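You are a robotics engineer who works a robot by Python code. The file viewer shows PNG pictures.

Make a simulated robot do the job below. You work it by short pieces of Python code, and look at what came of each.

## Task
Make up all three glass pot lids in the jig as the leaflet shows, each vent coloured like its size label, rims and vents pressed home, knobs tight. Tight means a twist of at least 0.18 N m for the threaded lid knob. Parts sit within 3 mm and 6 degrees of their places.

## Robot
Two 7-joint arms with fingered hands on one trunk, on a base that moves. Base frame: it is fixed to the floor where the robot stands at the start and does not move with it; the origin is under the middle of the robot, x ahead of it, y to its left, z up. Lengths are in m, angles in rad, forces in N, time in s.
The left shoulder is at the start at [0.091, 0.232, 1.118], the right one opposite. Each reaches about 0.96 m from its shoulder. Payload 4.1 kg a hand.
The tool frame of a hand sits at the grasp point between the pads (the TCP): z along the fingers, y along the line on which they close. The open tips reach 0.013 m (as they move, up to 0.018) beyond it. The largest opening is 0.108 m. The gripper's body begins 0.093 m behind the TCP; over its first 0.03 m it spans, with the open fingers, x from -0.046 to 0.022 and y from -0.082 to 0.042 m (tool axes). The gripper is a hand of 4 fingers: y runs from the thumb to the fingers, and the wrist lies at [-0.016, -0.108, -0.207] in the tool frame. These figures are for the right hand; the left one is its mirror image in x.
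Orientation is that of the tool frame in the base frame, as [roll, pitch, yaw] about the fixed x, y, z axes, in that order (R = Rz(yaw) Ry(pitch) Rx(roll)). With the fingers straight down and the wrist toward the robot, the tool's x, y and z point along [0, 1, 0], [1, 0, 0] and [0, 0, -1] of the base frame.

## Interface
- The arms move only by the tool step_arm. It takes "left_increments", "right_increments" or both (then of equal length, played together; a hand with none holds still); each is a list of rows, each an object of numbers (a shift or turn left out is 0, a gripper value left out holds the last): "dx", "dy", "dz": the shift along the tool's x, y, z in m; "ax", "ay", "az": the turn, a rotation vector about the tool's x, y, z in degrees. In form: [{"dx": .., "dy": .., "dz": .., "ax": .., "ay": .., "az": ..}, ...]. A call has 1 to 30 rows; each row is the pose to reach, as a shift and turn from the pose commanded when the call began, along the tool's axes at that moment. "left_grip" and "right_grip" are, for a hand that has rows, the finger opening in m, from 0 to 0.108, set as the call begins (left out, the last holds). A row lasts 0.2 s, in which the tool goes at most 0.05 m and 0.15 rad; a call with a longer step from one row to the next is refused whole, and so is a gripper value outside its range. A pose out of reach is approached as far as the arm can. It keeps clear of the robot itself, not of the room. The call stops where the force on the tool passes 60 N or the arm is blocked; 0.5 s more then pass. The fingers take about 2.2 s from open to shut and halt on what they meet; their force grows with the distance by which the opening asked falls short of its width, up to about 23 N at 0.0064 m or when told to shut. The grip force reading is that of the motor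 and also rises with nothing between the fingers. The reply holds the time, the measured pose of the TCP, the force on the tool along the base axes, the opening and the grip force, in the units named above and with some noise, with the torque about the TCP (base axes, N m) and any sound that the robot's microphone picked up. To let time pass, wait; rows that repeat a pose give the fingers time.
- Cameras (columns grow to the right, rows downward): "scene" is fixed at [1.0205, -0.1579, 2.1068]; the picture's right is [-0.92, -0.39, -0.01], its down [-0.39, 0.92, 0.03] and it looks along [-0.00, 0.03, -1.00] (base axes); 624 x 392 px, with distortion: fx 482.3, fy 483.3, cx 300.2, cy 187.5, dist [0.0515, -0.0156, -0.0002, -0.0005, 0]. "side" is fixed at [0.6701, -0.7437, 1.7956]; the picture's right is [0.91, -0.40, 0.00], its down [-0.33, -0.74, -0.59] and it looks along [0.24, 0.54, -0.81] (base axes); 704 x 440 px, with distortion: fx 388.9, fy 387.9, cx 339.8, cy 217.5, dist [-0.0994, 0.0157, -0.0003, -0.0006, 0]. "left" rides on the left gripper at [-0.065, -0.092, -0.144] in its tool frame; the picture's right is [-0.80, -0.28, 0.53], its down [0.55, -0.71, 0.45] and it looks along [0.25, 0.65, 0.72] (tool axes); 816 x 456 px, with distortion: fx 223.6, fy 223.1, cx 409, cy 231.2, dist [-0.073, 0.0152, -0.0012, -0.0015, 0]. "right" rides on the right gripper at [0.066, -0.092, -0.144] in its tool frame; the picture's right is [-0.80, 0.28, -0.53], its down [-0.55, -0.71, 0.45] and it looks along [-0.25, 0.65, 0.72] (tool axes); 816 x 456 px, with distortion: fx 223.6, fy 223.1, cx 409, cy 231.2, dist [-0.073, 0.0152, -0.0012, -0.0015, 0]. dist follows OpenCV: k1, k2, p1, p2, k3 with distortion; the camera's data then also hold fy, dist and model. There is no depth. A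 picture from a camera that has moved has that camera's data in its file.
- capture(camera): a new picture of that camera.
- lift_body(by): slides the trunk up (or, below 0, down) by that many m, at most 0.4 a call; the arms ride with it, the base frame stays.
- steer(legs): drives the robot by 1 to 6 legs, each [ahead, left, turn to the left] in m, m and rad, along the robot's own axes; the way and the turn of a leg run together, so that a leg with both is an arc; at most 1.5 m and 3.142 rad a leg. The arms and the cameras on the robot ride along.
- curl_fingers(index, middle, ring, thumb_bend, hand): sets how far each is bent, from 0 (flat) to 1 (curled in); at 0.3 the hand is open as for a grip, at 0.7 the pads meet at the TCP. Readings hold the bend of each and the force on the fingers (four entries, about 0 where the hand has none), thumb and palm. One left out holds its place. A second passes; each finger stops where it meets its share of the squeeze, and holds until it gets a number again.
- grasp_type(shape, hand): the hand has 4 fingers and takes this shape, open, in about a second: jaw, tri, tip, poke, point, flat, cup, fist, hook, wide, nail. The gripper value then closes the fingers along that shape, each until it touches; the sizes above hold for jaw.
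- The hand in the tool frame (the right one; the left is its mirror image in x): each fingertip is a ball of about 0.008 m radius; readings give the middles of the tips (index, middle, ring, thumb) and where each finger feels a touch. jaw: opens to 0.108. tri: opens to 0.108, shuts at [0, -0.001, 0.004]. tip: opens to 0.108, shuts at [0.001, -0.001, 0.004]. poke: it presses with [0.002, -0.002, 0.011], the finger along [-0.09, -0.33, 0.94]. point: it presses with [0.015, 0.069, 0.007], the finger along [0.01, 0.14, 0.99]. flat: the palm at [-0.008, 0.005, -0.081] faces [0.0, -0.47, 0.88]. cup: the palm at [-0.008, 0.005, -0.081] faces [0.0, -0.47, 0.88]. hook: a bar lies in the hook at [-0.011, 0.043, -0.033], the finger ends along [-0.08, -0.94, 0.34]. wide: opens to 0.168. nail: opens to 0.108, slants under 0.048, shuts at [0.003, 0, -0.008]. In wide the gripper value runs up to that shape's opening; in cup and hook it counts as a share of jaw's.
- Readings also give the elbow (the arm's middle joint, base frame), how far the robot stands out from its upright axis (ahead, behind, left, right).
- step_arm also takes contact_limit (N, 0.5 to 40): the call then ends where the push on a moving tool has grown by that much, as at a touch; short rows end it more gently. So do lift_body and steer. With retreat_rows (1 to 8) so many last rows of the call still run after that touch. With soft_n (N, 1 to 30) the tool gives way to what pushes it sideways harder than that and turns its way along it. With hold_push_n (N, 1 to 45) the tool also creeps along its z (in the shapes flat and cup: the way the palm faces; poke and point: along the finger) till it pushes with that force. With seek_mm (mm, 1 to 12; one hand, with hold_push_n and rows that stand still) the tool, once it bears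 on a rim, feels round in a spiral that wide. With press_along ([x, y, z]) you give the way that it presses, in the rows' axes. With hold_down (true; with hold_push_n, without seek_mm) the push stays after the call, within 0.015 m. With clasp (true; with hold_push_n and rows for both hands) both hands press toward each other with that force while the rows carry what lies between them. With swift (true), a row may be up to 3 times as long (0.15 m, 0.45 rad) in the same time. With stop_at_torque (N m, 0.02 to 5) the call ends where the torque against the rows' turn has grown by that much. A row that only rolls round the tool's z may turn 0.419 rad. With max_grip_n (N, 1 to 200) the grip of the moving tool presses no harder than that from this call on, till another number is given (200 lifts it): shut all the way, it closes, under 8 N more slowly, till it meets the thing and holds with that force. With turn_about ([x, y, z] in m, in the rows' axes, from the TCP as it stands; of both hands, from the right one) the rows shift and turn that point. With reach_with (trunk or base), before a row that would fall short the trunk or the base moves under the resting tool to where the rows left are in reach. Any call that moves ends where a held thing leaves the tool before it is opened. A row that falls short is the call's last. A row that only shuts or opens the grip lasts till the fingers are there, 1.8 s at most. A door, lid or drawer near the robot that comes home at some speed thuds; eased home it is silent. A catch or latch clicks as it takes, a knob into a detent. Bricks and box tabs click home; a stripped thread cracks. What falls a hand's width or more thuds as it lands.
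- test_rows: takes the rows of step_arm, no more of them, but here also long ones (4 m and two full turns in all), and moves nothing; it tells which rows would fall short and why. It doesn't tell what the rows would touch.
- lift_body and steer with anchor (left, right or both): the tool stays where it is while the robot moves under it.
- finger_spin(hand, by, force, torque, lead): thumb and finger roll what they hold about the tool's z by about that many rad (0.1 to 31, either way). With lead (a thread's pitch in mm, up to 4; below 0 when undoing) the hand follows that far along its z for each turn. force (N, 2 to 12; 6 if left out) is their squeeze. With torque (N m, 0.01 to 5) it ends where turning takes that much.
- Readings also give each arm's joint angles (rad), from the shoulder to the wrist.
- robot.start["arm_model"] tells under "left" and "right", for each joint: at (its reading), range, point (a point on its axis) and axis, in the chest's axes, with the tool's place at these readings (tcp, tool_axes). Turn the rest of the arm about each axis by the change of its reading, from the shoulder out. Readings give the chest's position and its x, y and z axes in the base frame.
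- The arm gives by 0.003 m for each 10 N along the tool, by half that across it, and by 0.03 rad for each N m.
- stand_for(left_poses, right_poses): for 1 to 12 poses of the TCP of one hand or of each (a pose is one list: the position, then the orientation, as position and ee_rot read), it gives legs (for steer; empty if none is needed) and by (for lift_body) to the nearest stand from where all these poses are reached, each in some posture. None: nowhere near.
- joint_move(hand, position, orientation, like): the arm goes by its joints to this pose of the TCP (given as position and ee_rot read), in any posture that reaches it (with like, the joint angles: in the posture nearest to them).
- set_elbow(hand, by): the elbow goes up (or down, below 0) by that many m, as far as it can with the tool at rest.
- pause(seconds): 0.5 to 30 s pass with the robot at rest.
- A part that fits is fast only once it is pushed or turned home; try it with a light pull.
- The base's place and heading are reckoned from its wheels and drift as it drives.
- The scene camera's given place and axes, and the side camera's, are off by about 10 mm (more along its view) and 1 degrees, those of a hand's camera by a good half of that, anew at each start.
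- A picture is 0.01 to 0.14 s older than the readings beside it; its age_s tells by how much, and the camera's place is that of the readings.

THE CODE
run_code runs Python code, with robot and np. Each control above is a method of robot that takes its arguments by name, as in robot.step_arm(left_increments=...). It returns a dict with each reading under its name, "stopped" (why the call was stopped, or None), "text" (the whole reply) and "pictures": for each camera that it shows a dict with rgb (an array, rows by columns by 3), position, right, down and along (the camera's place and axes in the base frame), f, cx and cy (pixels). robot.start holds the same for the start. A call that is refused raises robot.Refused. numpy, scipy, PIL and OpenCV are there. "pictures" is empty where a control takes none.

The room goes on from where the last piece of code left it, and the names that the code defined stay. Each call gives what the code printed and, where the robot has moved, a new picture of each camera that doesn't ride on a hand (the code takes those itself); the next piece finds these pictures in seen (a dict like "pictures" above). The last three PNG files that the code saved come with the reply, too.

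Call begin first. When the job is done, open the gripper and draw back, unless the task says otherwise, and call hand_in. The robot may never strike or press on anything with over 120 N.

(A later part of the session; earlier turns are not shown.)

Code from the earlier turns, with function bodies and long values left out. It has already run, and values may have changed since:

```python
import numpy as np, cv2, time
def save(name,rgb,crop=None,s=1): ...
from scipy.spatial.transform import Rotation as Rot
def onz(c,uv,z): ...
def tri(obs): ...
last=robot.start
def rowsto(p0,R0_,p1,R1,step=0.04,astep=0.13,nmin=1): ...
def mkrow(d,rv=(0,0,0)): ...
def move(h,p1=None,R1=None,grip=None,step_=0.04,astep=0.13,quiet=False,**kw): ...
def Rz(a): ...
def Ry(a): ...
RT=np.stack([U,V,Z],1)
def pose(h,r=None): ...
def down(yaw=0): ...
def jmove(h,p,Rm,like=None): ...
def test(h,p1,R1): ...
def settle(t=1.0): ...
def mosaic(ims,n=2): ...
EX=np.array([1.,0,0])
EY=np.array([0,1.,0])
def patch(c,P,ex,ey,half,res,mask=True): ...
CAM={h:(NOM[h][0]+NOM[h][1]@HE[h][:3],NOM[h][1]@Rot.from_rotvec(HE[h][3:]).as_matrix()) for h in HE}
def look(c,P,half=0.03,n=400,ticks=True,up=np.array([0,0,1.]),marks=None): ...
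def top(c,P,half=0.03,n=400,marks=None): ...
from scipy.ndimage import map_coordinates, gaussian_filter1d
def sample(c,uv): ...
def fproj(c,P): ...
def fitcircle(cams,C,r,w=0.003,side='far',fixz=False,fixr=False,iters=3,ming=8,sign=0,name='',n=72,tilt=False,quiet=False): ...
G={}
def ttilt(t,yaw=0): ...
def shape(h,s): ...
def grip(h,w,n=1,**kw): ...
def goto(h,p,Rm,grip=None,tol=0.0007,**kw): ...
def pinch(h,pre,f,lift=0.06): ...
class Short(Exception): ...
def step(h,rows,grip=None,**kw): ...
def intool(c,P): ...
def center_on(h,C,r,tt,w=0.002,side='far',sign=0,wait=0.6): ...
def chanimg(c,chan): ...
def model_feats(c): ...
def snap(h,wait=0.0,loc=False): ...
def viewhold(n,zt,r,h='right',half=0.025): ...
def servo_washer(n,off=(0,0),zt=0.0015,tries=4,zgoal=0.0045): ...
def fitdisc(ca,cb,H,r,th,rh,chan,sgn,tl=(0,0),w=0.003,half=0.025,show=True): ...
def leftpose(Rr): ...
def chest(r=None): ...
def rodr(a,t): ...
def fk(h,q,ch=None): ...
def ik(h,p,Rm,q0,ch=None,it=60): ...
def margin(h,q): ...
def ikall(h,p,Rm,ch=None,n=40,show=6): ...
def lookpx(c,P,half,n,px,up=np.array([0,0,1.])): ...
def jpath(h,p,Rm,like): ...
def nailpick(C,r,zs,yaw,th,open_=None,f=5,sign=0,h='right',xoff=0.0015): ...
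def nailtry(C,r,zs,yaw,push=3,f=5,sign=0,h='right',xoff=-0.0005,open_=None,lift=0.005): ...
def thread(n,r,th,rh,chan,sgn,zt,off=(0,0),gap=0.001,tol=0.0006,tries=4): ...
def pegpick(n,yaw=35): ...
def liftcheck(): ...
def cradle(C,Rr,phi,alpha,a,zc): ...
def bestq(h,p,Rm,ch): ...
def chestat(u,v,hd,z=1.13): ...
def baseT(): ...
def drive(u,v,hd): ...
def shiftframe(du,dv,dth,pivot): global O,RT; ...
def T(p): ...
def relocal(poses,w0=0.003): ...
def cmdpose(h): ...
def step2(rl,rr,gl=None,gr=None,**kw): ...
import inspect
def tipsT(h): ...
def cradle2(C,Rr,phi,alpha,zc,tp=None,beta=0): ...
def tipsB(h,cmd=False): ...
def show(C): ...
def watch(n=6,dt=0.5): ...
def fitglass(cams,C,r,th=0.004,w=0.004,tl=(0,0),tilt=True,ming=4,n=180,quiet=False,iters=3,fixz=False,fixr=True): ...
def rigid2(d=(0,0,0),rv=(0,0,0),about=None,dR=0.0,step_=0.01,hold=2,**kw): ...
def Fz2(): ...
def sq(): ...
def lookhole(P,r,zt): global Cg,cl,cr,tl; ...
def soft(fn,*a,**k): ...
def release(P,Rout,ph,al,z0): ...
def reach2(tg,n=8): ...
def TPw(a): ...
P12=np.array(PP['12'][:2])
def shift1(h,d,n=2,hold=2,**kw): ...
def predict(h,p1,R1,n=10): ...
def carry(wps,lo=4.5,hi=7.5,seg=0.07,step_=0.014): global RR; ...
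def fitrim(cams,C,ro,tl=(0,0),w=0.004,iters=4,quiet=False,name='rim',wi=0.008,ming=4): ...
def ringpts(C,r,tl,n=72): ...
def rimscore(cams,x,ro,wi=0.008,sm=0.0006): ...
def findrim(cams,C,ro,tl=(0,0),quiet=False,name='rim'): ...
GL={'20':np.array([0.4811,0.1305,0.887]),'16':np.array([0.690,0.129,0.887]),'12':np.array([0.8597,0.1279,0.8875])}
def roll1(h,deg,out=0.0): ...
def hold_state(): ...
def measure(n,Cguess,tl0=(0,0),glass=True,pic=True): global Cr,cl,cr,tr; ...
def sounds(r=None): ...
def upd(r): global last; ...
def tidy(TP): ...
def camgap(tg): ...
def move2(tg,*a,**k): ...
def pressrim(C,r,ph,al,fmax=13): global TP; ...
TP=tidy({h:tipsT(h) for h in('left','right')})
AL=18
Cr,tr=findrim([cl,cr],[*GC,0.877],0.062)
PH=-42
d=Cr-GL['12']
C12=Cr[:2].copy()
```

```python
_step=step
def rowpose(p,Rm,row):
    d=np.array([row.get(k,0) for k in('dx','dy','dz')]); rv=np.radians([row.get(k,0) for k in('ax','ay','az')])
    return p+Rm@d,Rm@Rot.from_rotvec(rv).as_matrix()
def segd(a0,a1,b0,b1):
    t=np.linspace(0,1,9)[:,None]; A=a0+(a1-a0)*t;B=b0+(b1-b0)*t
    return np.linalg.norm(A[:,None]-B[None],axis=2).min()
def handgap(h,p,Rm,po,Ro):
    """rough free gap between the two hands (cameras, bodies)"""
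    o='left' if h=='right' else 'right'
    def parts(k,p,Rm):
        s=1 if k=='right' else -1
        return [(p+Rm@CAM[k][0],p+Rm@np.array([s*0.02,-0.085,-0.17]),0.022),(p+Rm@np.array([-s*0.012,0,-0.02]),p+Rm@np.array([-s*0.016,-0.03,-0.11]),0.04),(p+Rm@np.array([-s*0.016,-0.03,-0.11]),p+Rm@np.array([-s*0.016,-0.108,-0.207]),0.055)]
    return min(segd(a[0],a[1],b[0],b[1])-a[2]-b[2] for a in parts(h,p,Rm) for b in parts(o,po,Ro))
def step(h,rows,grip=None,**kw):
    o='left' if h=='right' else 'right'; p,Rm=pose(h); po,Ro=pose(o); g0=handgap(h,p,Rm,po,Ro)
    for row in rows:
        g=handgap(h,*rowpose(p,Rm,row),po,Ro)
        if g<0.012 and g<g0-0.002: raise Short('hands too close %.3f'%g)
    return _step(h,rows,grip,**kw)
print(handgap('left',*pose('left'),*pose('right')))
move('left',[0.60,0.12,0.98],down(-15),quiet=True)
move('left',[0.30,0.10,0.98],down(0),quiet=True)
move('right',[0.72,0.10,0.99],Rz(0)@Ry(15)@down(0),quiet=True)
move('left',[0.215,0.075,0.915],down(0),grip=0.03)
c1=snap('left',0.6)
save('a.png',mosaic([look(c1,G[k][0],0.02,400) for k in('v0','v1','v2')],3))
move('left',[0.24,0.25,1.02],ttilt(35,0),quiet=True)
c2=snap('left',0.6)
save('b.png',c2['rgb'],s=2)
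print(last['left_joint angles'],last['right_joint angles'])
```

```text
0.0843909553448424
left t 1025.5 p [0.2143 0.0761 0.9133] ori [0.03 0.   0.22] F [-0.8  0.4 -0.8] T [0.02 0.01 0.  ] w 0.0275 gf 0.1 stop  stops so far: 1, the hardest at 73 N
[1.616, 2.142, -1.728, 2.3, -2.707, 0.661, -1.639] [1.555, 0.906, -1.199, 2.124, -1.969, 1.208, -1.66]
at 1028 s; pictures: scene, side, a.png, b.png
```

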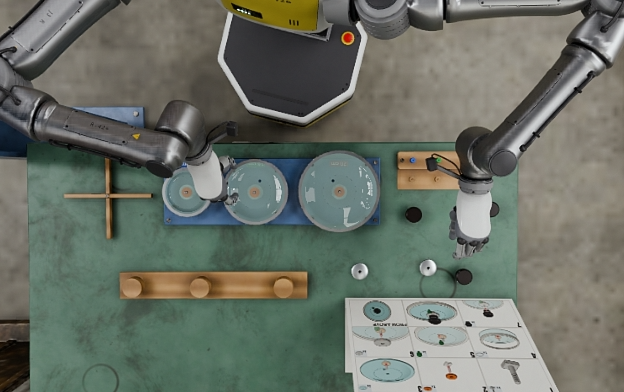

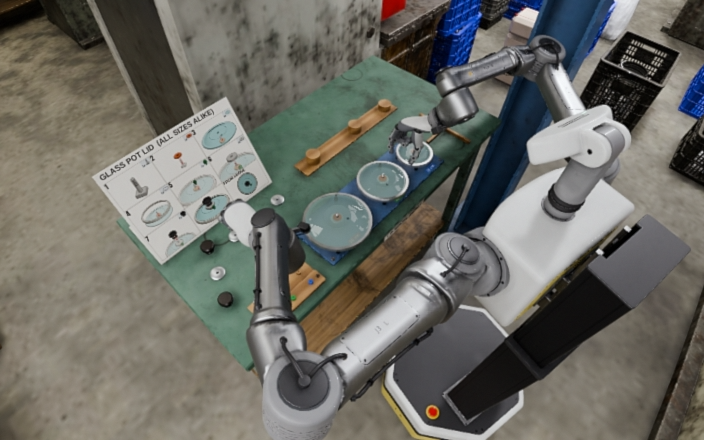

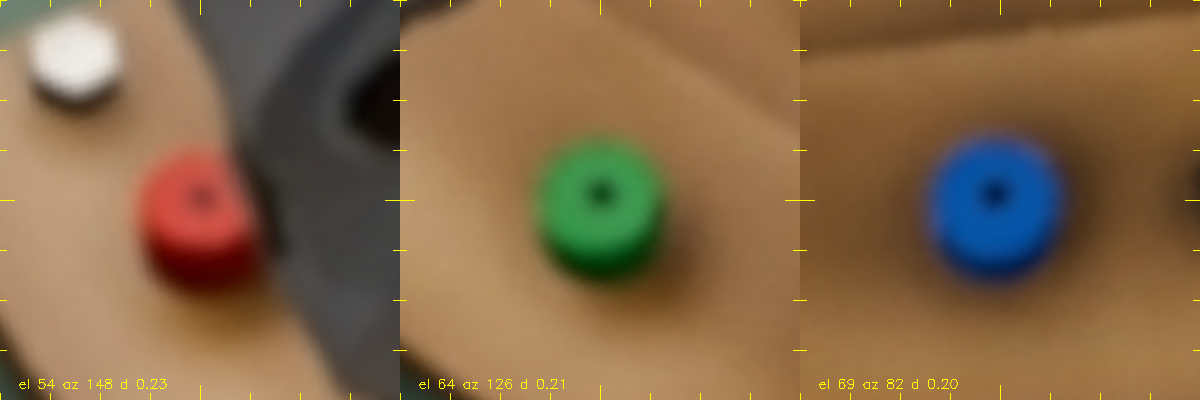

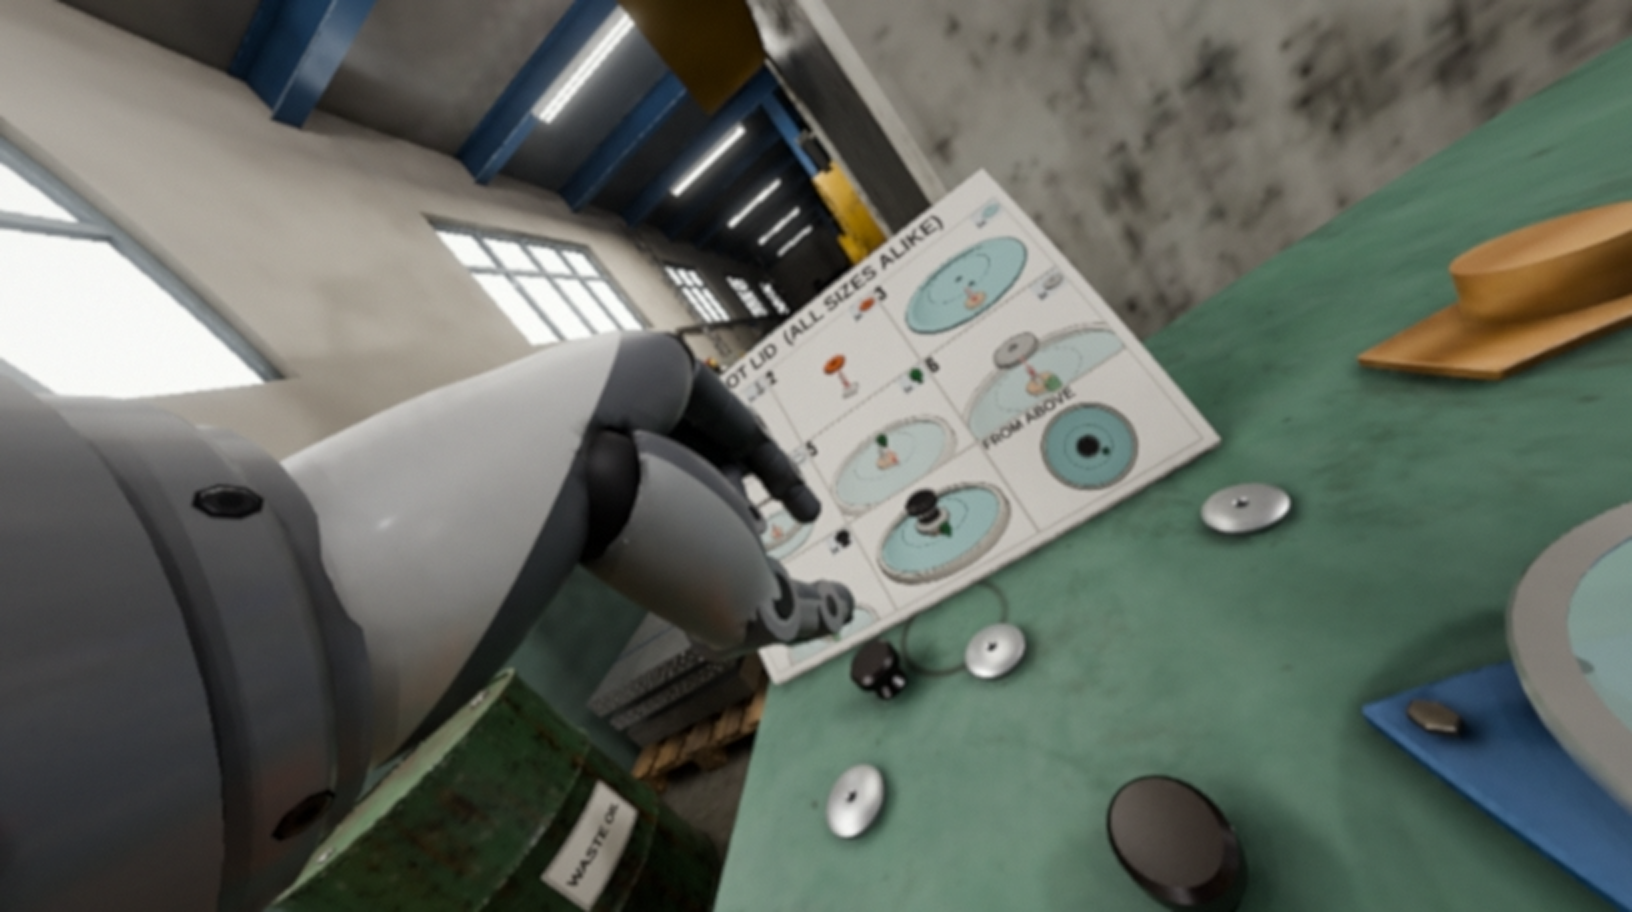

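```python
move('left',[0.30,0.30,0.97],ttilt(25,0),quiet=True)
c2=snap('left',0.6)
eup=np.array([0,np.sin(np.radians(30)),np.cos(np.radians(30))])
Pl=np.array([0.385,0.41,0.849])+eup*0.05
im,m=patch(c2,Pl,EX,eup,0.075,0.0002)
Pl2=np.array([0.25,0.41,0.849])+eup*0.12
im2,m=patch(c2,Pl2,EX,eup,0.22,0.22/375)
save('a.png',np.hstack([im[:750,:750],im2[:750,:750]]))
```

```text
at 1030 s; pictures: scene, side, a.png
```

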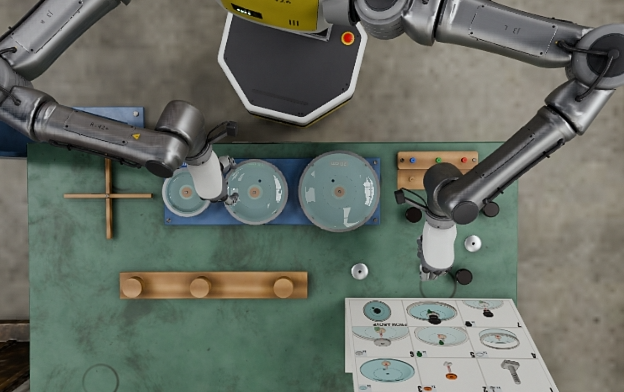

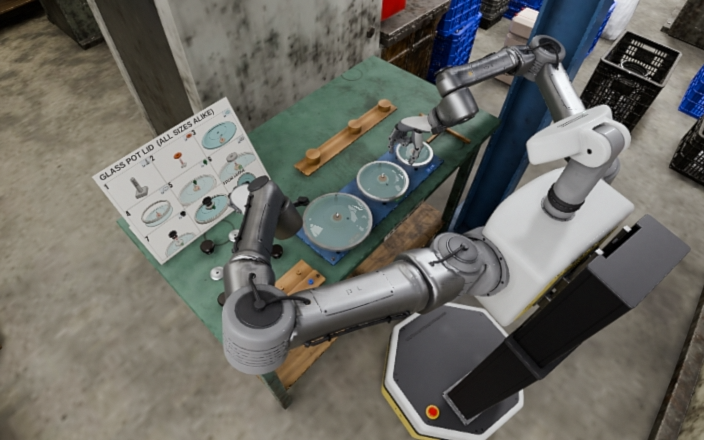

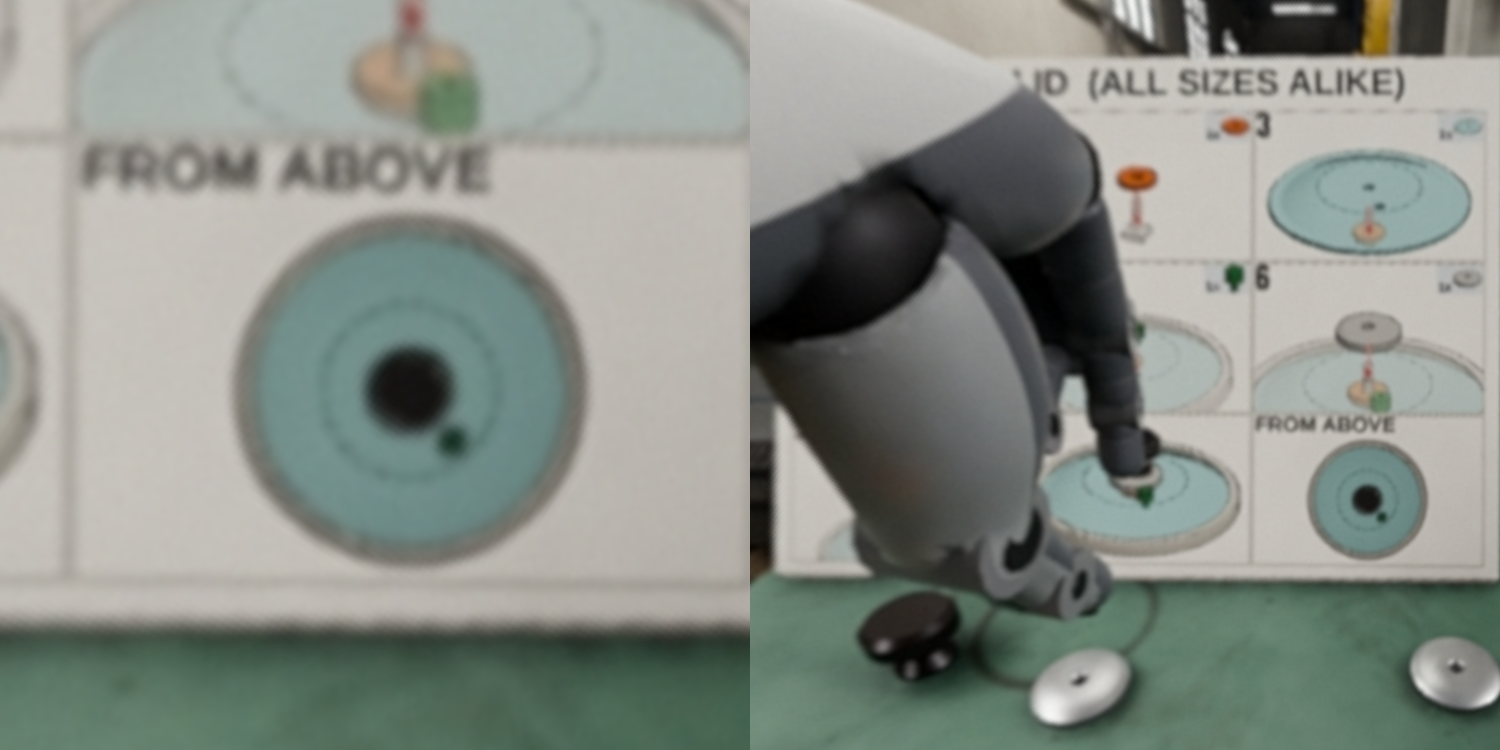

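```python
GT={'20':0.9025,'16':0.898,'12':0.8937}
CC={'20':np.array([0.4808,0.1312]),'16':np.array([0.6902,0.1302]),'12':np.array([0.8590,0.1281])}
RO={'20':0.102,'16':0.082,'12':0.062}
def findhole(c,n,az=None,P=None,half=0.012):
    z_=GT[n]-0.002
    if P is None:
        if az is None:
            a=np.radians(np.arange(0,360,2.0)); Q=np.c_[CC[n][0]+0.031*np.cos(a),CC[n][1]+0.031*np.sin(a),np.full(len(a),z_)]
            g,m=sample(c,fproj(c,Q[None])); L=g[0].sum(1)+1e4*(~m[0]); az=np.degrees(a[np.argmin(gaussian_filter1d(L,2,mode='wrap'))])
        P=np.array([CC[n][0]+0.031*np.cos(np.radians(az)),CC[n][1]+0.031*np.sin(np.radians(az)),z_])
    P=np.array([P[0],P[1],z_]); res=0.0001
    im,m=patch(c,P,EX,EY,half,res); L=im[...,:2].astype(float).mean(2); N=L.shape[0]
    Ls=cv2.GaussianBlur(L,(0,0),8); yy,xx=np.mgrid[:N,:N]; cen=np.hypot(xx-half/res,yy-half/res)<0.007/res
    k=np.unravel_index(np.argmin(np.where(cen,Ls,1e9)),L.shape); rr=np.hypot(xx-k[1],yy-k[0])
    bg=np.percentile(L[(rr>55)&(rr<75)],30); th=(bg+Ls[k])/2
    nl,lab=cv2.connectedComponents(((L<th)&(rr<60)).astype(np.uint8)); mk=lab==lab[k]
    H=P+np.array([xx[mk].mean()*res-half,half-yy[mk].mean()*res,0])
    return H,2*np.sqrt(mk.sum()/np.pi)*res
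def holeaz(n,cams,az=None):
    out=[]
    for c in cams:
        H,dia=findhole(c,n,az); d=H[:2]-CC[n]; out.append(H)
        print(n,c['hand'],H,'dia %.4f r %.4f az %.1f'%(dia,np.linalg.norm(d),np.degrees(np.arctan2(d[1],d[0]))))
    return np.mean(out,0)
move('left',[0.34,0.14,0.98],Ry(-12)@down(0),quiet=True)
z=[mkrow((0,0,0))]*6
step2(z,z,0.080,0.080); settle(0.6)
TP=tidy({h:tipsT(h) for h in('left','right')})
AL=12
for ph in(-15,-12,-8,0,4,8): print(ph,reach2(cradle2(CC['20'],0.109,ph,AL,0.88,TP))[:150])
move2(cradle2(CC['20'],0.116,-10,AL,0.96,TP),0.03,0.08,quiet=True)
move2(cradle2(CC['20'],0.116,-10,AL,0.91,TP),0.02,0.08,hold=2,quiet=True)
cl=snap('left',loc=True);cr=snap('right',loc=True)
H=holeaz('20',[cl,cr],-65)
save('a.png',mosaic([top(c,[*CC['20'],GT['20']-0.002],0.045,500,marks=[H]) for c in(cl,cr)]))
```

```text
-15 ok
-12 ok
-8 ok
0 ok
4 ok
8 ok
loc left dp [ 0.2 -0.2 -0.7] dr [ 0.01 -0.02  0.01] n 108 inl 53
loc right dp [-0.6 -0.1  1. ] dr [ 0.    0.06 -0.02] n 142 inl 64
20 left [0.4965 0.1046 0.9005] dia 0.0056 r 0.0309 az -59.4
20 right [0.4959 0.1045 0.9005] dia 0.0062 r 0.0306 az -60.5
at 1038 s; pictures: scene, side, a.png
```

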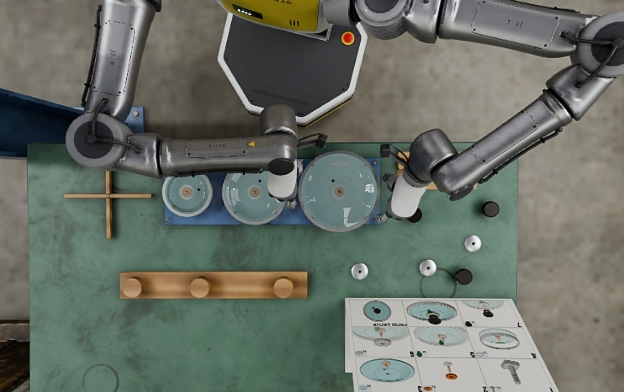

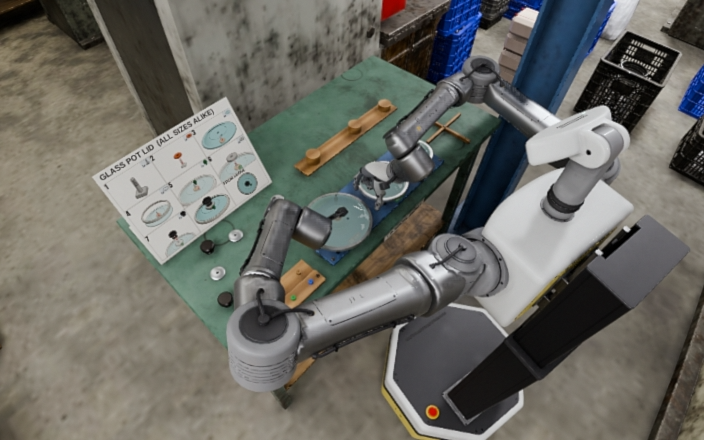

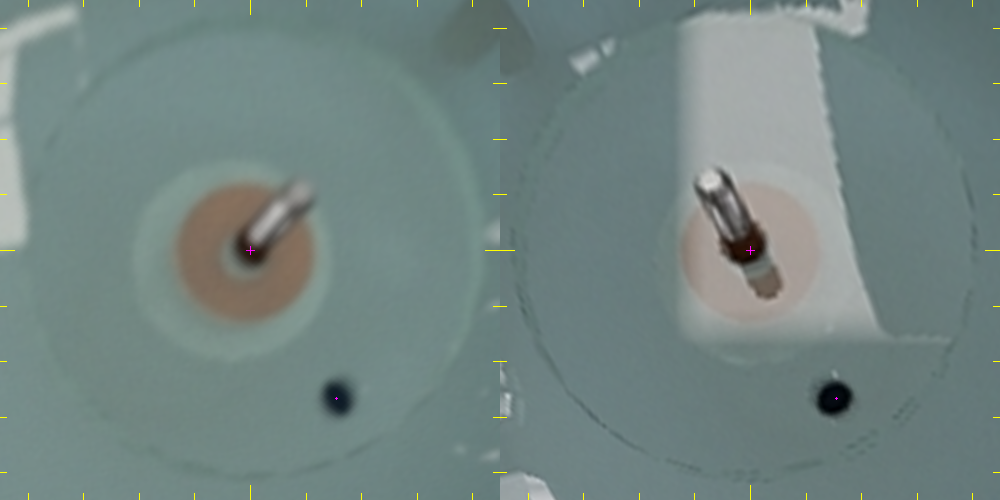

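```python
def arc2(C,Rr,ph0,ph1,al,zc,dstep=2.5,**kw):
    n=int(np.ceil(abs(ph1-ph0)/dstep)); cur={h:cmdpose(h) for h in('left','right')}; rows={h:[] for h in cur}
    for i in range(1,n+1):
        tg=cradle2(C,Rr,ph0+(ph1-ph0)*i/n,al,zc,TP)
        if camgap(tg)<0.058: raise Short('cameras')
        for h in cur: rows[h].append(rowsto(*cur[h],*tg[h],9,9,nmin=1)[-1])
    for h in cur: rows[h]+=[rows[h][-1]]*2
    t=robot.test_rows(left_increments=rows['left'],right_increments=rows['right'])['text']
    if 'every row is in reach' not in t: print(t[:400]); raise Short('test')
    return step2(rows['left'],rows['right'],**kw)
def turnlid(n,ph0,dphi,al,zc=0.883,first=True,fs=2.5):
    C=CC[n];ro=RO[n]
    if first: move2(cradle2(C,ro+0.0125,ph0,al,zc,TP),0.006,0.05,hold=1,contact_limit=3,quiet=True)
    for Rr in ro+np.array([0.0078,0.0068,0.0058,0.005,0.0042]):
        soft(move2,cradle2(C,Rr,ph0,al,zc,TP),0.0015,0.05,hold=2,quiet=True)
        if sq()>fs: break
    hold_state()
    soft(arc2,C,Rr,ph0,ph0+dphi,al,zc); hold_state(); print([ (RT.T@np.array(last[h+'_mean force'])).round(1) for h in('left','right')])
    for i in range(3):
        if soft(move2,cradle2(C,ro+0.0125,ph0+dphi,al,zc,TP),0.002,0.05,hold=1,quiet=True) is not None: break
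turnlid('20',-10,10.5,12)
move2(cradle2(CC['20'],0.116,-3,AL,0.91,TP),0.01,0.08,hold=2,quiet=True)
cl=snap('left',loc=True);cr=snap('right',loc=True)
Cr,tr=fitrim([cl,cr],[*CC['20'],0.8868],0.102,w=0.002); CC['20']=Cr[:2].copy()
H=holeaz('20',[cl,cr],-50)
save('a.png',mosaic([top(c,[*CC['20'],GT['20']-0.002],0.045,500,marks=[H]) for c in(cl,cr)]))
```

```text
sq 4.0 Fz 0.8 [[2.6, 3.3], [0.8, 2.1]] [[4.7, 4.0], [6.1, 5.3]] 0.0786 0.076
sq 3.2 Fz 0.8 [[1.6, 1.1], [1.7, 1.0]] [[5.7, 3.8], [6.0, 5.4]] 0.0757 0.08
[array([-3.2, -0. ,  1.1]), array([ 3.1,  0.2, -0.3])]
left t 1045.0 p [0.3818 0.1317 0.8871] ori [  0.21 -12.03   3.26] F [0.2 0.  0. ] T [-0.   -0.01  0.  ] w 0.0768 gf 0.1 stop stopped in row 5 (left hand): the held thing left the tool; the commanded pose is now the measured one stops so far: 1, the hardest at 73 N
right t 1045.0 p [0.5803 0.1325 0.8866] ori [ 0.21 11.86 -2.47] F [ 0.3 -0.3 -0.6] T [ 0.01 -0.    0.  ] w 0.0819 gf 0.1 stop stopped in row 5 (left hand): the held thing left the tool; the commanded pose is now the measured one stops so far: 1, the hardest at 73 N
(released)
loc left dp [-0.  -0.3  0.3] dr [-0.    0.01  0.03] n 102 inl 52
loc right dp [-1.   0.2  0.7] dr [0.01 0.03 0.01] n 157 inl 64
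rim [0.4808 0.133  0.8869] tilt [0.1  0.19] n 422 med 0.26
20 left [0.5013 0.1099 0.9005] dia 0.0058 r 0.0309 az -48.4
20 right [0.5008 0.1097 0.9005] dia 0.0061 r 0.0307 az -49.3
at 1047 s; pictures: scene, side, a.png
```

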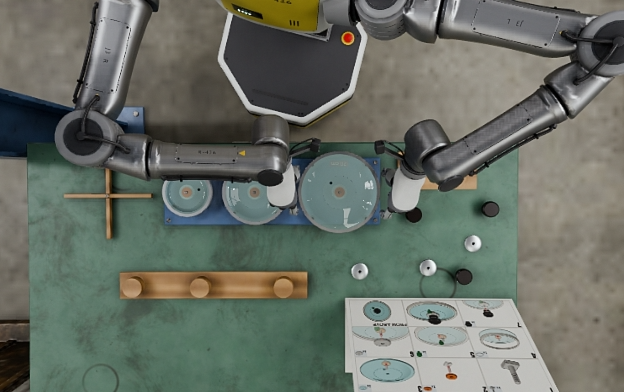

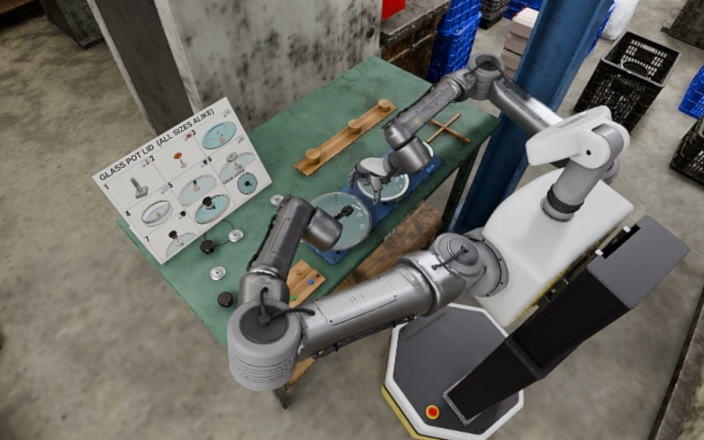

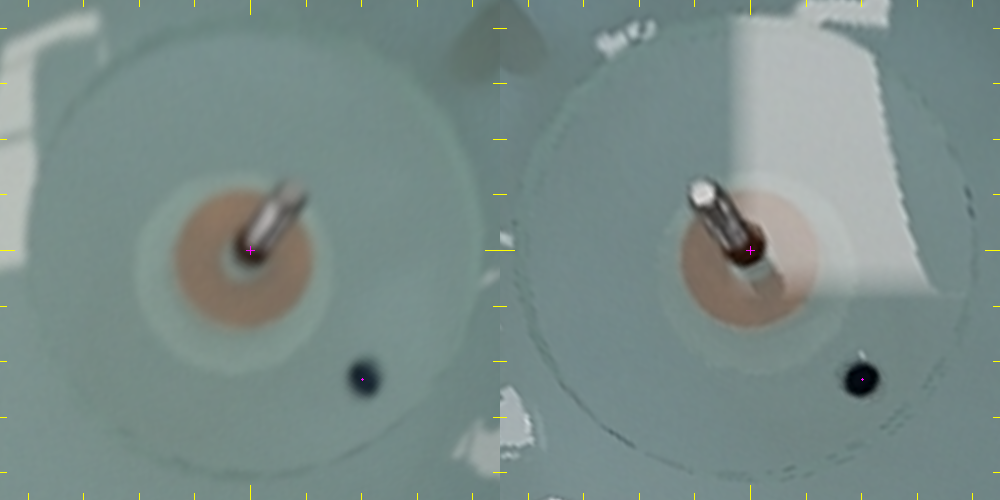

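```python
move2(cradle2(CC['20'],0.116,-5,AL,0.96,TP),0.02,0.08,quiet=True)
AL=14
move2(cradle2(CC['16'],0.097,-20,AL,0.96,TP),0.03,0.08,quiet=True)
move2(cradle2(CC['16'],0.095,-20,AL,0.91,TP),0.02,0.08,hold=2,quiet=True)
cl=snap('left',loc=True);cr=snap('right',loc=True)
H=holeaz('16',[cl,cr],-113)
for ph in(-50,-45,-40,-35,-10,-5,0,5,10,15): print(ph,reach2(cradle2(CC['16'],0.088,ph,AL,0.883,TP))[:150],camgap(cradle2(CC['16'],0.087,ph,AL,0.883,TP)))
```

```text
loc left dp [-0.5  0.5  0.7] dr [0.04 0.06 0.06] n 141 inl 62
loc right dp [ 0.  -0.2  0.2] dr [ 0.02 -0.02 -0.05] n 145 inl 77
16 left [0.6767 0.1027 0.896 ] dia 0.0058 r 0.0307 az -116.2
16 right [0.6765 0.1024 0.896 ] dia 0.0062 r 0.0310 az -116.2
-50 ok 0.07666473653290616
-45 ok 0.07666473653290616
-40 ok 0.07666473653290616
-35 ok 0.07666473653290626
-10 ok 0.07666473653290608
-5 ok 0.07666473653290623
0 ok 0.0766647365329062
5 ok 0.07666473653290637
10 ok 0.07666473653290609
15 ok 0.07666473653290608
at 1052 s; pictures: scene, side
```

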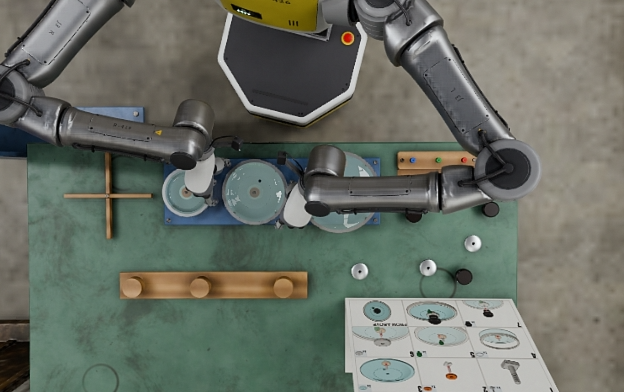

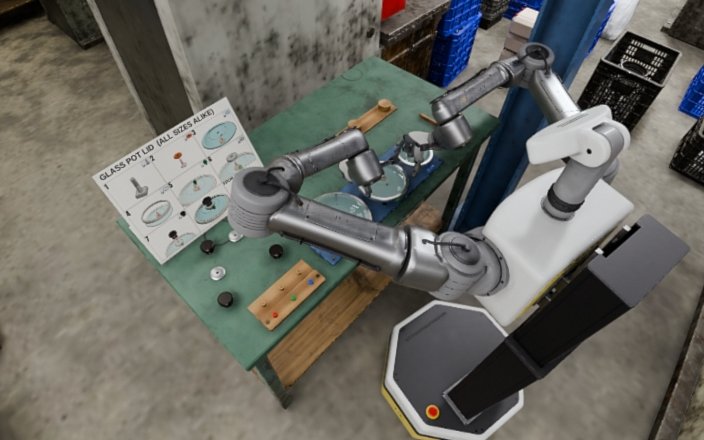

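```python
def lidstate(n,az):
    global cl,cr
    cl=snap('left',loc=True);cr=snap('right',loc=True)
    Cr,tr=fitrim([cl,cr],[*CC[n],0.8868],RO[n],w=0.002); CC[n]=Cr[:2].copy()
    H=holeaz(n,[cl,cr],az); d=H[:2]-CC[n]
    save('a.png',mosaic([top(c,[*CC[n],GT[n]-0.002],0.045,500,marks=[H]) for c in(cl,cr)]))
    return np.degrees(np.arctan2(d[1],d[0]))
az=-116.2
for k in range(2):
    dphi=33 if k==0 else -50-az
    move2(cradle2(CC['16'],0.0945,-40,AL,0.905,TP),0.01,0.08,quiet=True)
    turnlid('16',-40,dphi,AL)
    move2(cradle2(CC['16'],0.095,-40+dphi,AL,0.905,TP),0.008,0.08,quiet=True)
    move2(cradle2(CC['16'],0.095,-22,AL,0.908,TP),0.01,0.08,hold=2,quiet=True)
    az=lidstate('16',az+dphi)
```

```text
sq 5.8 Fz 0.7 [[3.2, 4.2], [2.3, 4.1]] [[5.5, 4.1], [5.1, 3.9]] 0.0773 0.0734
sq 3.3 Fz -0.8 [[1.4, 1.8], [1.6, 2.1]] [[6.1, 4.2], [5.3, 4.0]] 0.0794 0.0736
[array([-3.7, -0. , -0.6]), array([ 2.8, -0.6, -0.2])]
left t 1062.0 p [0.6126 0.1394 0.8875] ori [  0.09 -14.04  -4.25] F [-0.6 -0.1 -0.3] T [ 0.01 -0.02 -0.02] w 0.0794 gf 0.2 stop stopped in row 5 (right hand): the held thing left the tool; the commanded pose is now the measured one stops so far: 1, the hardest at 73 N
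right t 1062.0 p [0.7678 0.1218 0.8859] ori [-0.15 14.27 -9.92] F [-0.4  0.6 -0.4] T [0.04 0.04 0.01] w 0.0796 gf 0.1 stop stopped in row 5 (right hand): the held thing left the tool; the commanded pose is now the measured one stops so far: 1, the hardest at 73 N
(released)
loc left dp [-0.3  0.1  0.5] dr [ 0.02 -0.    0.1 ] n 150 inl 73
loc right dp [0.3 0.3 0.7] dr [ 0.03 -0.02  0.  ] n 143 inl 71
rim [0.6896 0.1308 0.8869] tilt [ 0.11 -0.04] n 409 med 0.21
16 left [0.6945 0.1005 0.896 ] dia 0.0056 r 0.0308 az -80.9
16 right [0.694  0.1003 0.896 ] dia 0.0062 r 0.0309 az -81.9
sq 3.0 Fz 0.4 [[1.3, 1.3], [0.9, 1.7]] [[6.4, 4.8], [5.1, 3.8]] 0.0844 0.0798
sq 3.5 Fz -1.3 [[2.0, 2.3], [1.7, 3.1]] [[6.2, 4.7], [6.1, 3.9]] 0.0829 0.0789
[array([-3.7,  0.2, -0.7]), array([ 3.1, -1.1, -0.7])]
loc left dp [-0.3  0.   0.3] dr [0.02 0.05 0.03] n 144 inl 63
loc right dp [-0.3 -0.1  1.1] dr [ 0.01 -0.02 -0.  ] n 155 inl 69
rim [0.6903 0.1309 0.8868] tilt [0.24 0.05] n 407 med 0.22
16 left [0.7111 0.108  0.896 ] dia 0.0056 r 0.0309 az -47.8
16 right [0.7109 0.1081 0.896 ] dia 0.0062 r 0.0307 az -48.0
at 1079 s; pictures: scene, side, a.png
```

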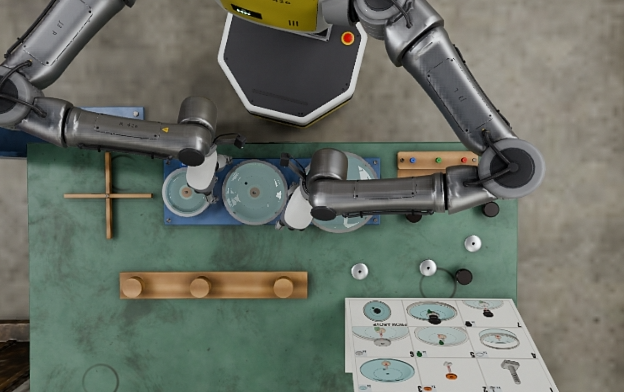

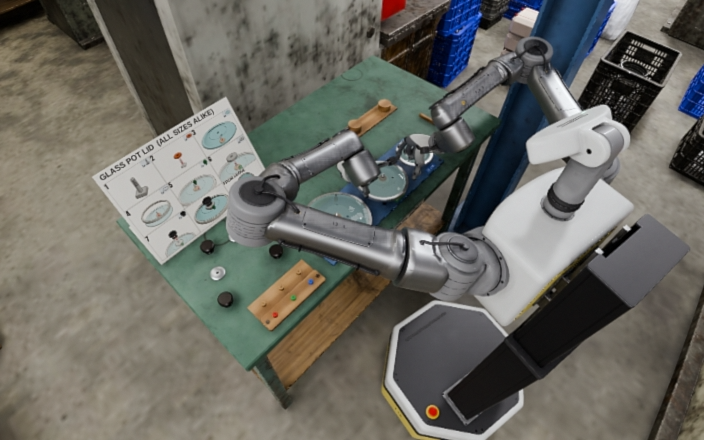

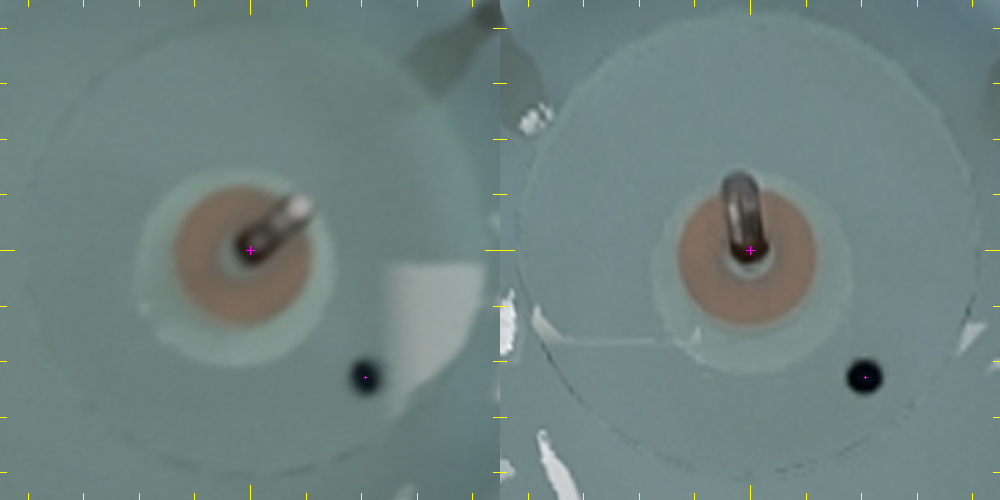

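```python
move2(cradle2(CC['16'],0.097,-22,AL,0.96,TP),0.02,0.08,quiet=True)
step2(z,z,0.052,0.052); settle(0.6)
TP=tidy({h:tipsT(h) for h in('left','right')})
AL=19
move2(cradle2(CC['12'],0.080,-28,AL,0.96,TP),0.03,0.08,quiet=True)
move2(cradle2(CC['12'],0.076,-28,AL,0.91,TP),0.02,0.08,hold=2,quiet=True)
az=lidstate('12',-165)
for ph in(-48,-44,-10,-6): print(ph,reach2(cradle2(CC['12'],0.068,ph,AL,0.883,TP))[:150],camgap(cradle2(CC['12'],0.066,ph,AL,0.883,TP)))
for k in range(3):
    dphi=(-49-az)/(3-k)/1.05
    assert 0<dphi<42
    move2(cradle2(CC['12'],0.0745,-47,AL,0.905,TP),0.01,0.08,quiet=True)
    turnlid('12',-47,dphi,AL,fs=2.0)
    move2(cradle2(CC['12'],0.076,-47+dphi,AL,0.905,TP),0.008,0.08,quiet=True)
    move2(cradle2(CC['12'],0.076,-28,AL,0.908,TP),0.01,0.08,hold=2,quiet=True)
    az=lidstate('12',az+dphi*1.05)
```

```text
loc left dp [-0.   0.5  0.1] dr [ 0.02 -0.01  0.01] n 119 inl 59
loc right dp [-0.7 -0.   0.1] dr [ 0.02 -0.01  0.05] n 117 inl 65
rim [0.8588 0.1283 0.8864] tilt [-0.08 -0.11] n 393 med 0.22
12 left [0.8282 0.1221 0.8917] dia 0.0056 r 0.0312 az -168.5
12 right [0.8285 0.1218 0.8917] dia 0.0059 r 0.0310 az -168.0
-48 ok 0.07301774992570172
-44 ok 0.0730177499257018
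-10 ok 0.07301774992570179
-6 ok 0.07301774992570162
sq 3.2 Fz -0.3 [[0.5, 1.8], [1.1, 2.8]] [[6.1, 5.9], [5.7, 6.1]] 0.053 0.0533
sq 4.4 Fz -0.6 [[1.6, 2.5], [1.5, 3.7]] [[5.5, 5.0], [5.3, 5.1]] 0.0475 0.0526
[array([-4.4,  0.7, -0.2]), array([ 4.2, -1.2, -0.4])]
loc left dp [-0.4  0.6  0.5] dr [0.01 0.02 0.01] n 112 inl 66
loc right dp [-0.4  0.9 -0.5] dr [ 0.04 -0.    0.03] n 119 inl 60
rim [0.8598 0.129  0.8871] tilt [-0.24 -0.  ] n 392 med 0.20
12 left [0.8403 0.1047 0.8917] dia 0.0057 r 0.0311 az -128.8
12 right [0.8402 0.1048 0.8917] dia 0.0062 r 0.0312 az -129.1
sq 2.9 Fz 0.5 [[0.0, 2.7], [0.3, 2.5]] [[None, 5.6], [None, 5.3]] 0.0526 0.0529
sq 4.0 Fz -0.3 [[0.8, 3.3], [0.1, 4.6]] [[5.6, 5.2], [None, 3.8]] 0.0531 0.0529
[array([-4.1, -0.7, -0.1]), array([ 3.7, -2.1, -0.3])]
loc left dp [-0.6  0.2  0.4] dr [ 0.02 -0.01 -0.  ] n 119 inl 59
loc right dp [-0.9  0.4  0.5] dr [0.04 0.03 0.04] n 111 inl 54
rim [0.8598 0.1292 0.8867] tilt [-0.5  -0.19] n 391 med 0.22
12 left [0.8602 0.098  0.8917] dia 0.0057 r 0.0312 az -89.3
12 right [0.86   0.0979 0.8917] dia 0.0062 r 0.0313 az -89.7
sq 2.0 Fz -0.1 [[0.0, 2.3], [0.1, 2.1]] [[None, 5.4], [None, 5.2]] 0.0526 0.0523
sq 2.2 Fz 0.7 [[0.0, 2.4], [0.0, 1.9]] [[None, 4.8], [None, 4.7]] 0.0529 0.0521
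[array([-2.3, -0.3, -0.1]), array([ 2. , -1.2,  0.8])]
loc left dp [-0.5  0.5  0.3] dr [0.   0.01 0.01] n 114 inl 58
loc right dp [-0.2  0.3  0.3] dr [0.04 0.03 0.02] n 123 inl 62
rim [0.8601 0.1291 0.8871] tilt [-0.35 -0.21] n 394 med 0.21
12 left [0.8791 0.1041 0.8917] dia 0.0057 r 0.0314 az -52.7
12 right [0.8785 0.1041 0.8917] dia 0.0062 r 0.0310 az -53.5
at 1126 s; pictures: scene, side, a.png
```

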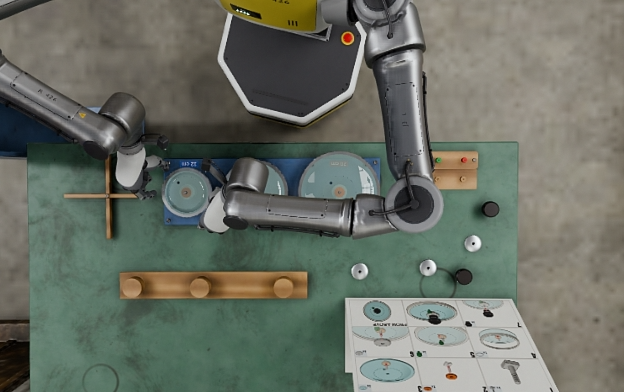

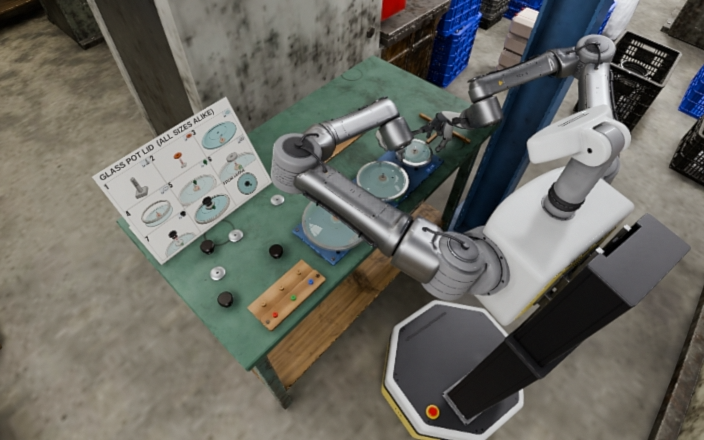

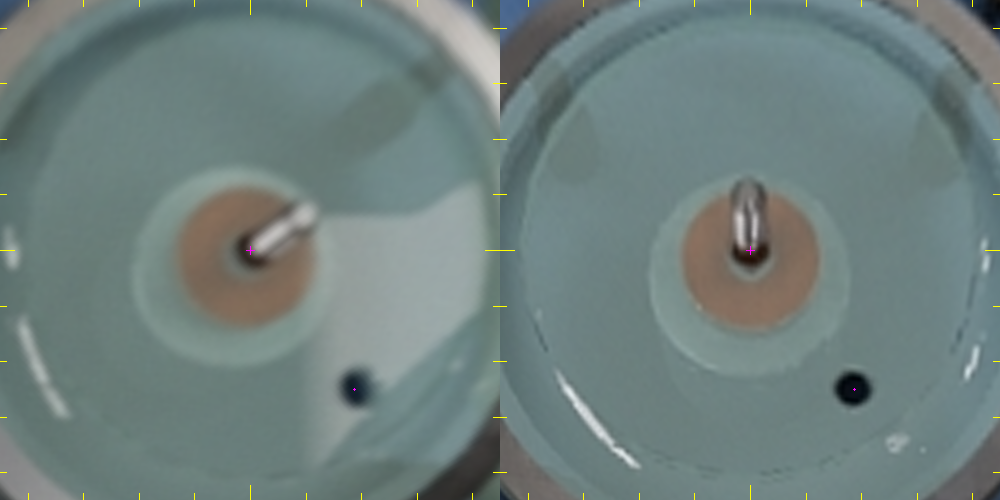

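```python
CC['12']=np.array([0.8594,0.1272])
turnlid('12',-30,5,AL,fs=2.5)
move2(cradle2(CC['12'],0.076,-28,AL,0.908,TP),0.008,0.08,hold=2,quiet=True)
CC['12']=np.array([0.8597,0.1280])
az=lidstate('12',-49)
move2(cradle2(CC['12'],0.10,-25,16,0.975,TP),0.02,0.05,hold=0,quiet=True)
```

```text
sq 3.8 Fz 1.2 [[1.3, 2.4], [1.2, 2.3]] [[6.0, 4.8], [6.1, 4.6]] 0.0536 0.0531
sq 4.6 Fz 0.3 [[1.7, 3.6], [1.6, 3.1]] [[6.0, 4.6], [5.5, 6.2]] 0.0521 0.0536
[array([-4.5,  2.1,  0.1]), array([ 4. , -1.5,  0.2])]
left t 1133.3 p [0.7994 0.1561 0.8875] ori [  0.09 -18.79 -21.67] F [ 0.8 -0.1 -0.2] T [-0.02  0.01  0.05] w 0.0517 gf 0.0 stop stopped in row 5 (right hand): the held thing left the tool; the commanded pose is now the measured one stops so far: 1, the hardest at 73 N
right t 1133.3 p [0.9208 0.0997 0.8877] ori [  0.09  19.08 -28.44] F [-0.4  0.7  0.3] T [ 0.    0.   -0.01] w 0.0518 gf 0.0 stop stopped in row 5 (right hand): the held thing left the tool; the commanded pose is now the measured one stops so far: 1, the hardest at 73 N
(released)
loc left dp [-0.5 -0.4  0.6] dr [-0.    0.03 -0.02] n 106 inl 50
loc right dp [-0.4  0.3 -0.4] dr [ 0.02 -0.02  0.07] n 120 inl 63
rim [0.8597 0.1292 0.8869] tilt [-0.35  0.04] n 394 med 0.20
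12 left [0.8815 0.1071 0.8917] dia 0.0061 r 0.0311 az -45.4
12 right [0.8813 0.1069 0.8917] dia 0.0062 r 0.0311 az -45.8
at 1137 s; pictures: scene, side, a.png
```

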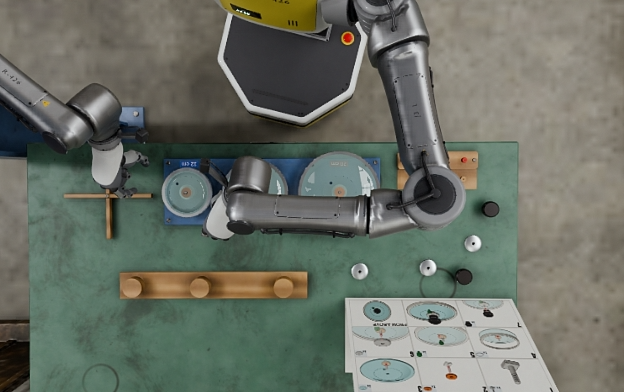

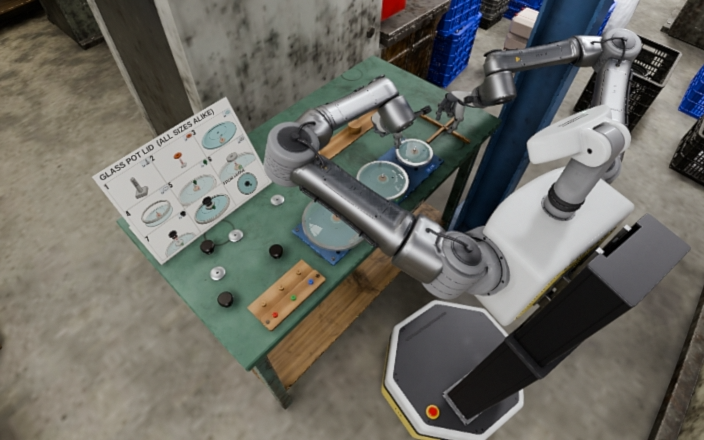

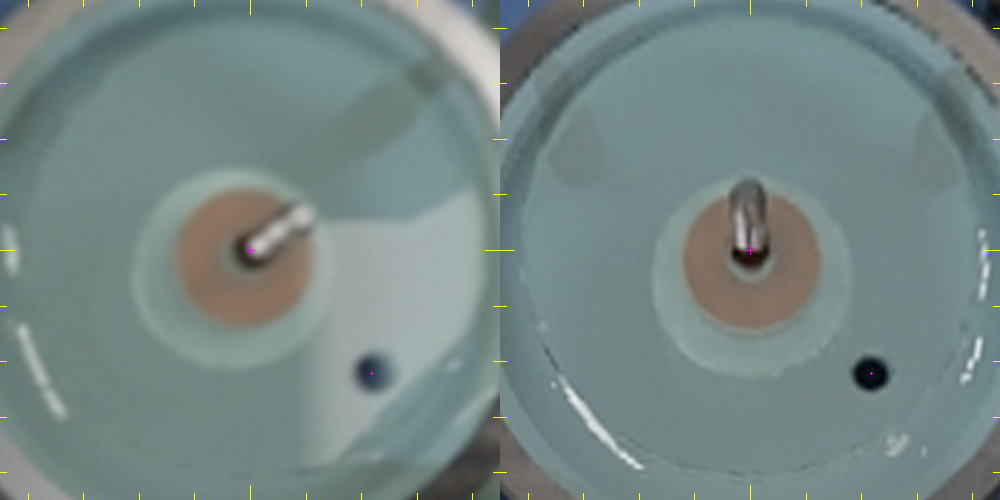

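```python
move('left',[0.60,0.12,0.98],down(-15),quiet=True)
move('left',[0.30,0.09,0.97],down(5),quiet=True)
move('right',[0.70,0.10,0.97],Rz(0)@Ry(18)@down(0),quiet=True)
V=G['v0'][0].copy()
print(test('left',np.array([V[0],V[1],0.87]),down(15))[:300])
move('left',[V[0]+0.01,V[1]-0.0,0.91],down(15),grip=0.026,quiet=True)
c1=snap('left',0.6)
move('left',[V[0]+0.05,V[1]+0.03,0.895],down(0),quiet=True)
c2=snap('left',0.6)
move('left',[V[0],V[1],0.89],down(15),quiet=True)
c3=snap('left',0.6)
for k in('v0','v1','v2'):
    print(k,fitcircle([c1,c2,c3],G[k][0],0.0064,0.002,'far',n=36,quiet=True,fixr=True))
print(last['left_fingertips'],last['left_gripper_width'],last['left_joint angles'])
save('a.png',mosaic([look(c,G[k][0]-[0,0,0.004],0.02,400) for c in(c1,c2,c3) for k in('v0','v1','v2')],3))
save('b.png',top(c1,[0.23,0.08,0.859],0.1,800))
```

```text
every row is in reach
left fingertips at the last pose, as now bent (base frame): [[0.658, -0.305, 0.865], [0.674, -0.339, 0.92], [0.662, -0.354, 0.928], [0.697, -0.359, 0.866]]
v0 (array([0.1641, 0.059 , 0.8639]), np.float64(0.006400000280129941))
v1 (array([0.228 , 0.0592, 0.8602]), np.float64(0.006399995779271803))
v2 (array([0.2938, 0.0575, 0.8639]), np.float64(0.00639999798538734))
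[[-0.0002, 0.0207, 0.004], [0.0089, -0.0038, -0.0509], [0.027, -0.0075, -0.0595], [0.0015, -0.0221, 0.0031]] 0.0261 [1.543, 2.423, -1.948, 2.313, -2.091, 0.747, -2.176]
at 1148 s; pictures: scene, side, a.png, b.png
```

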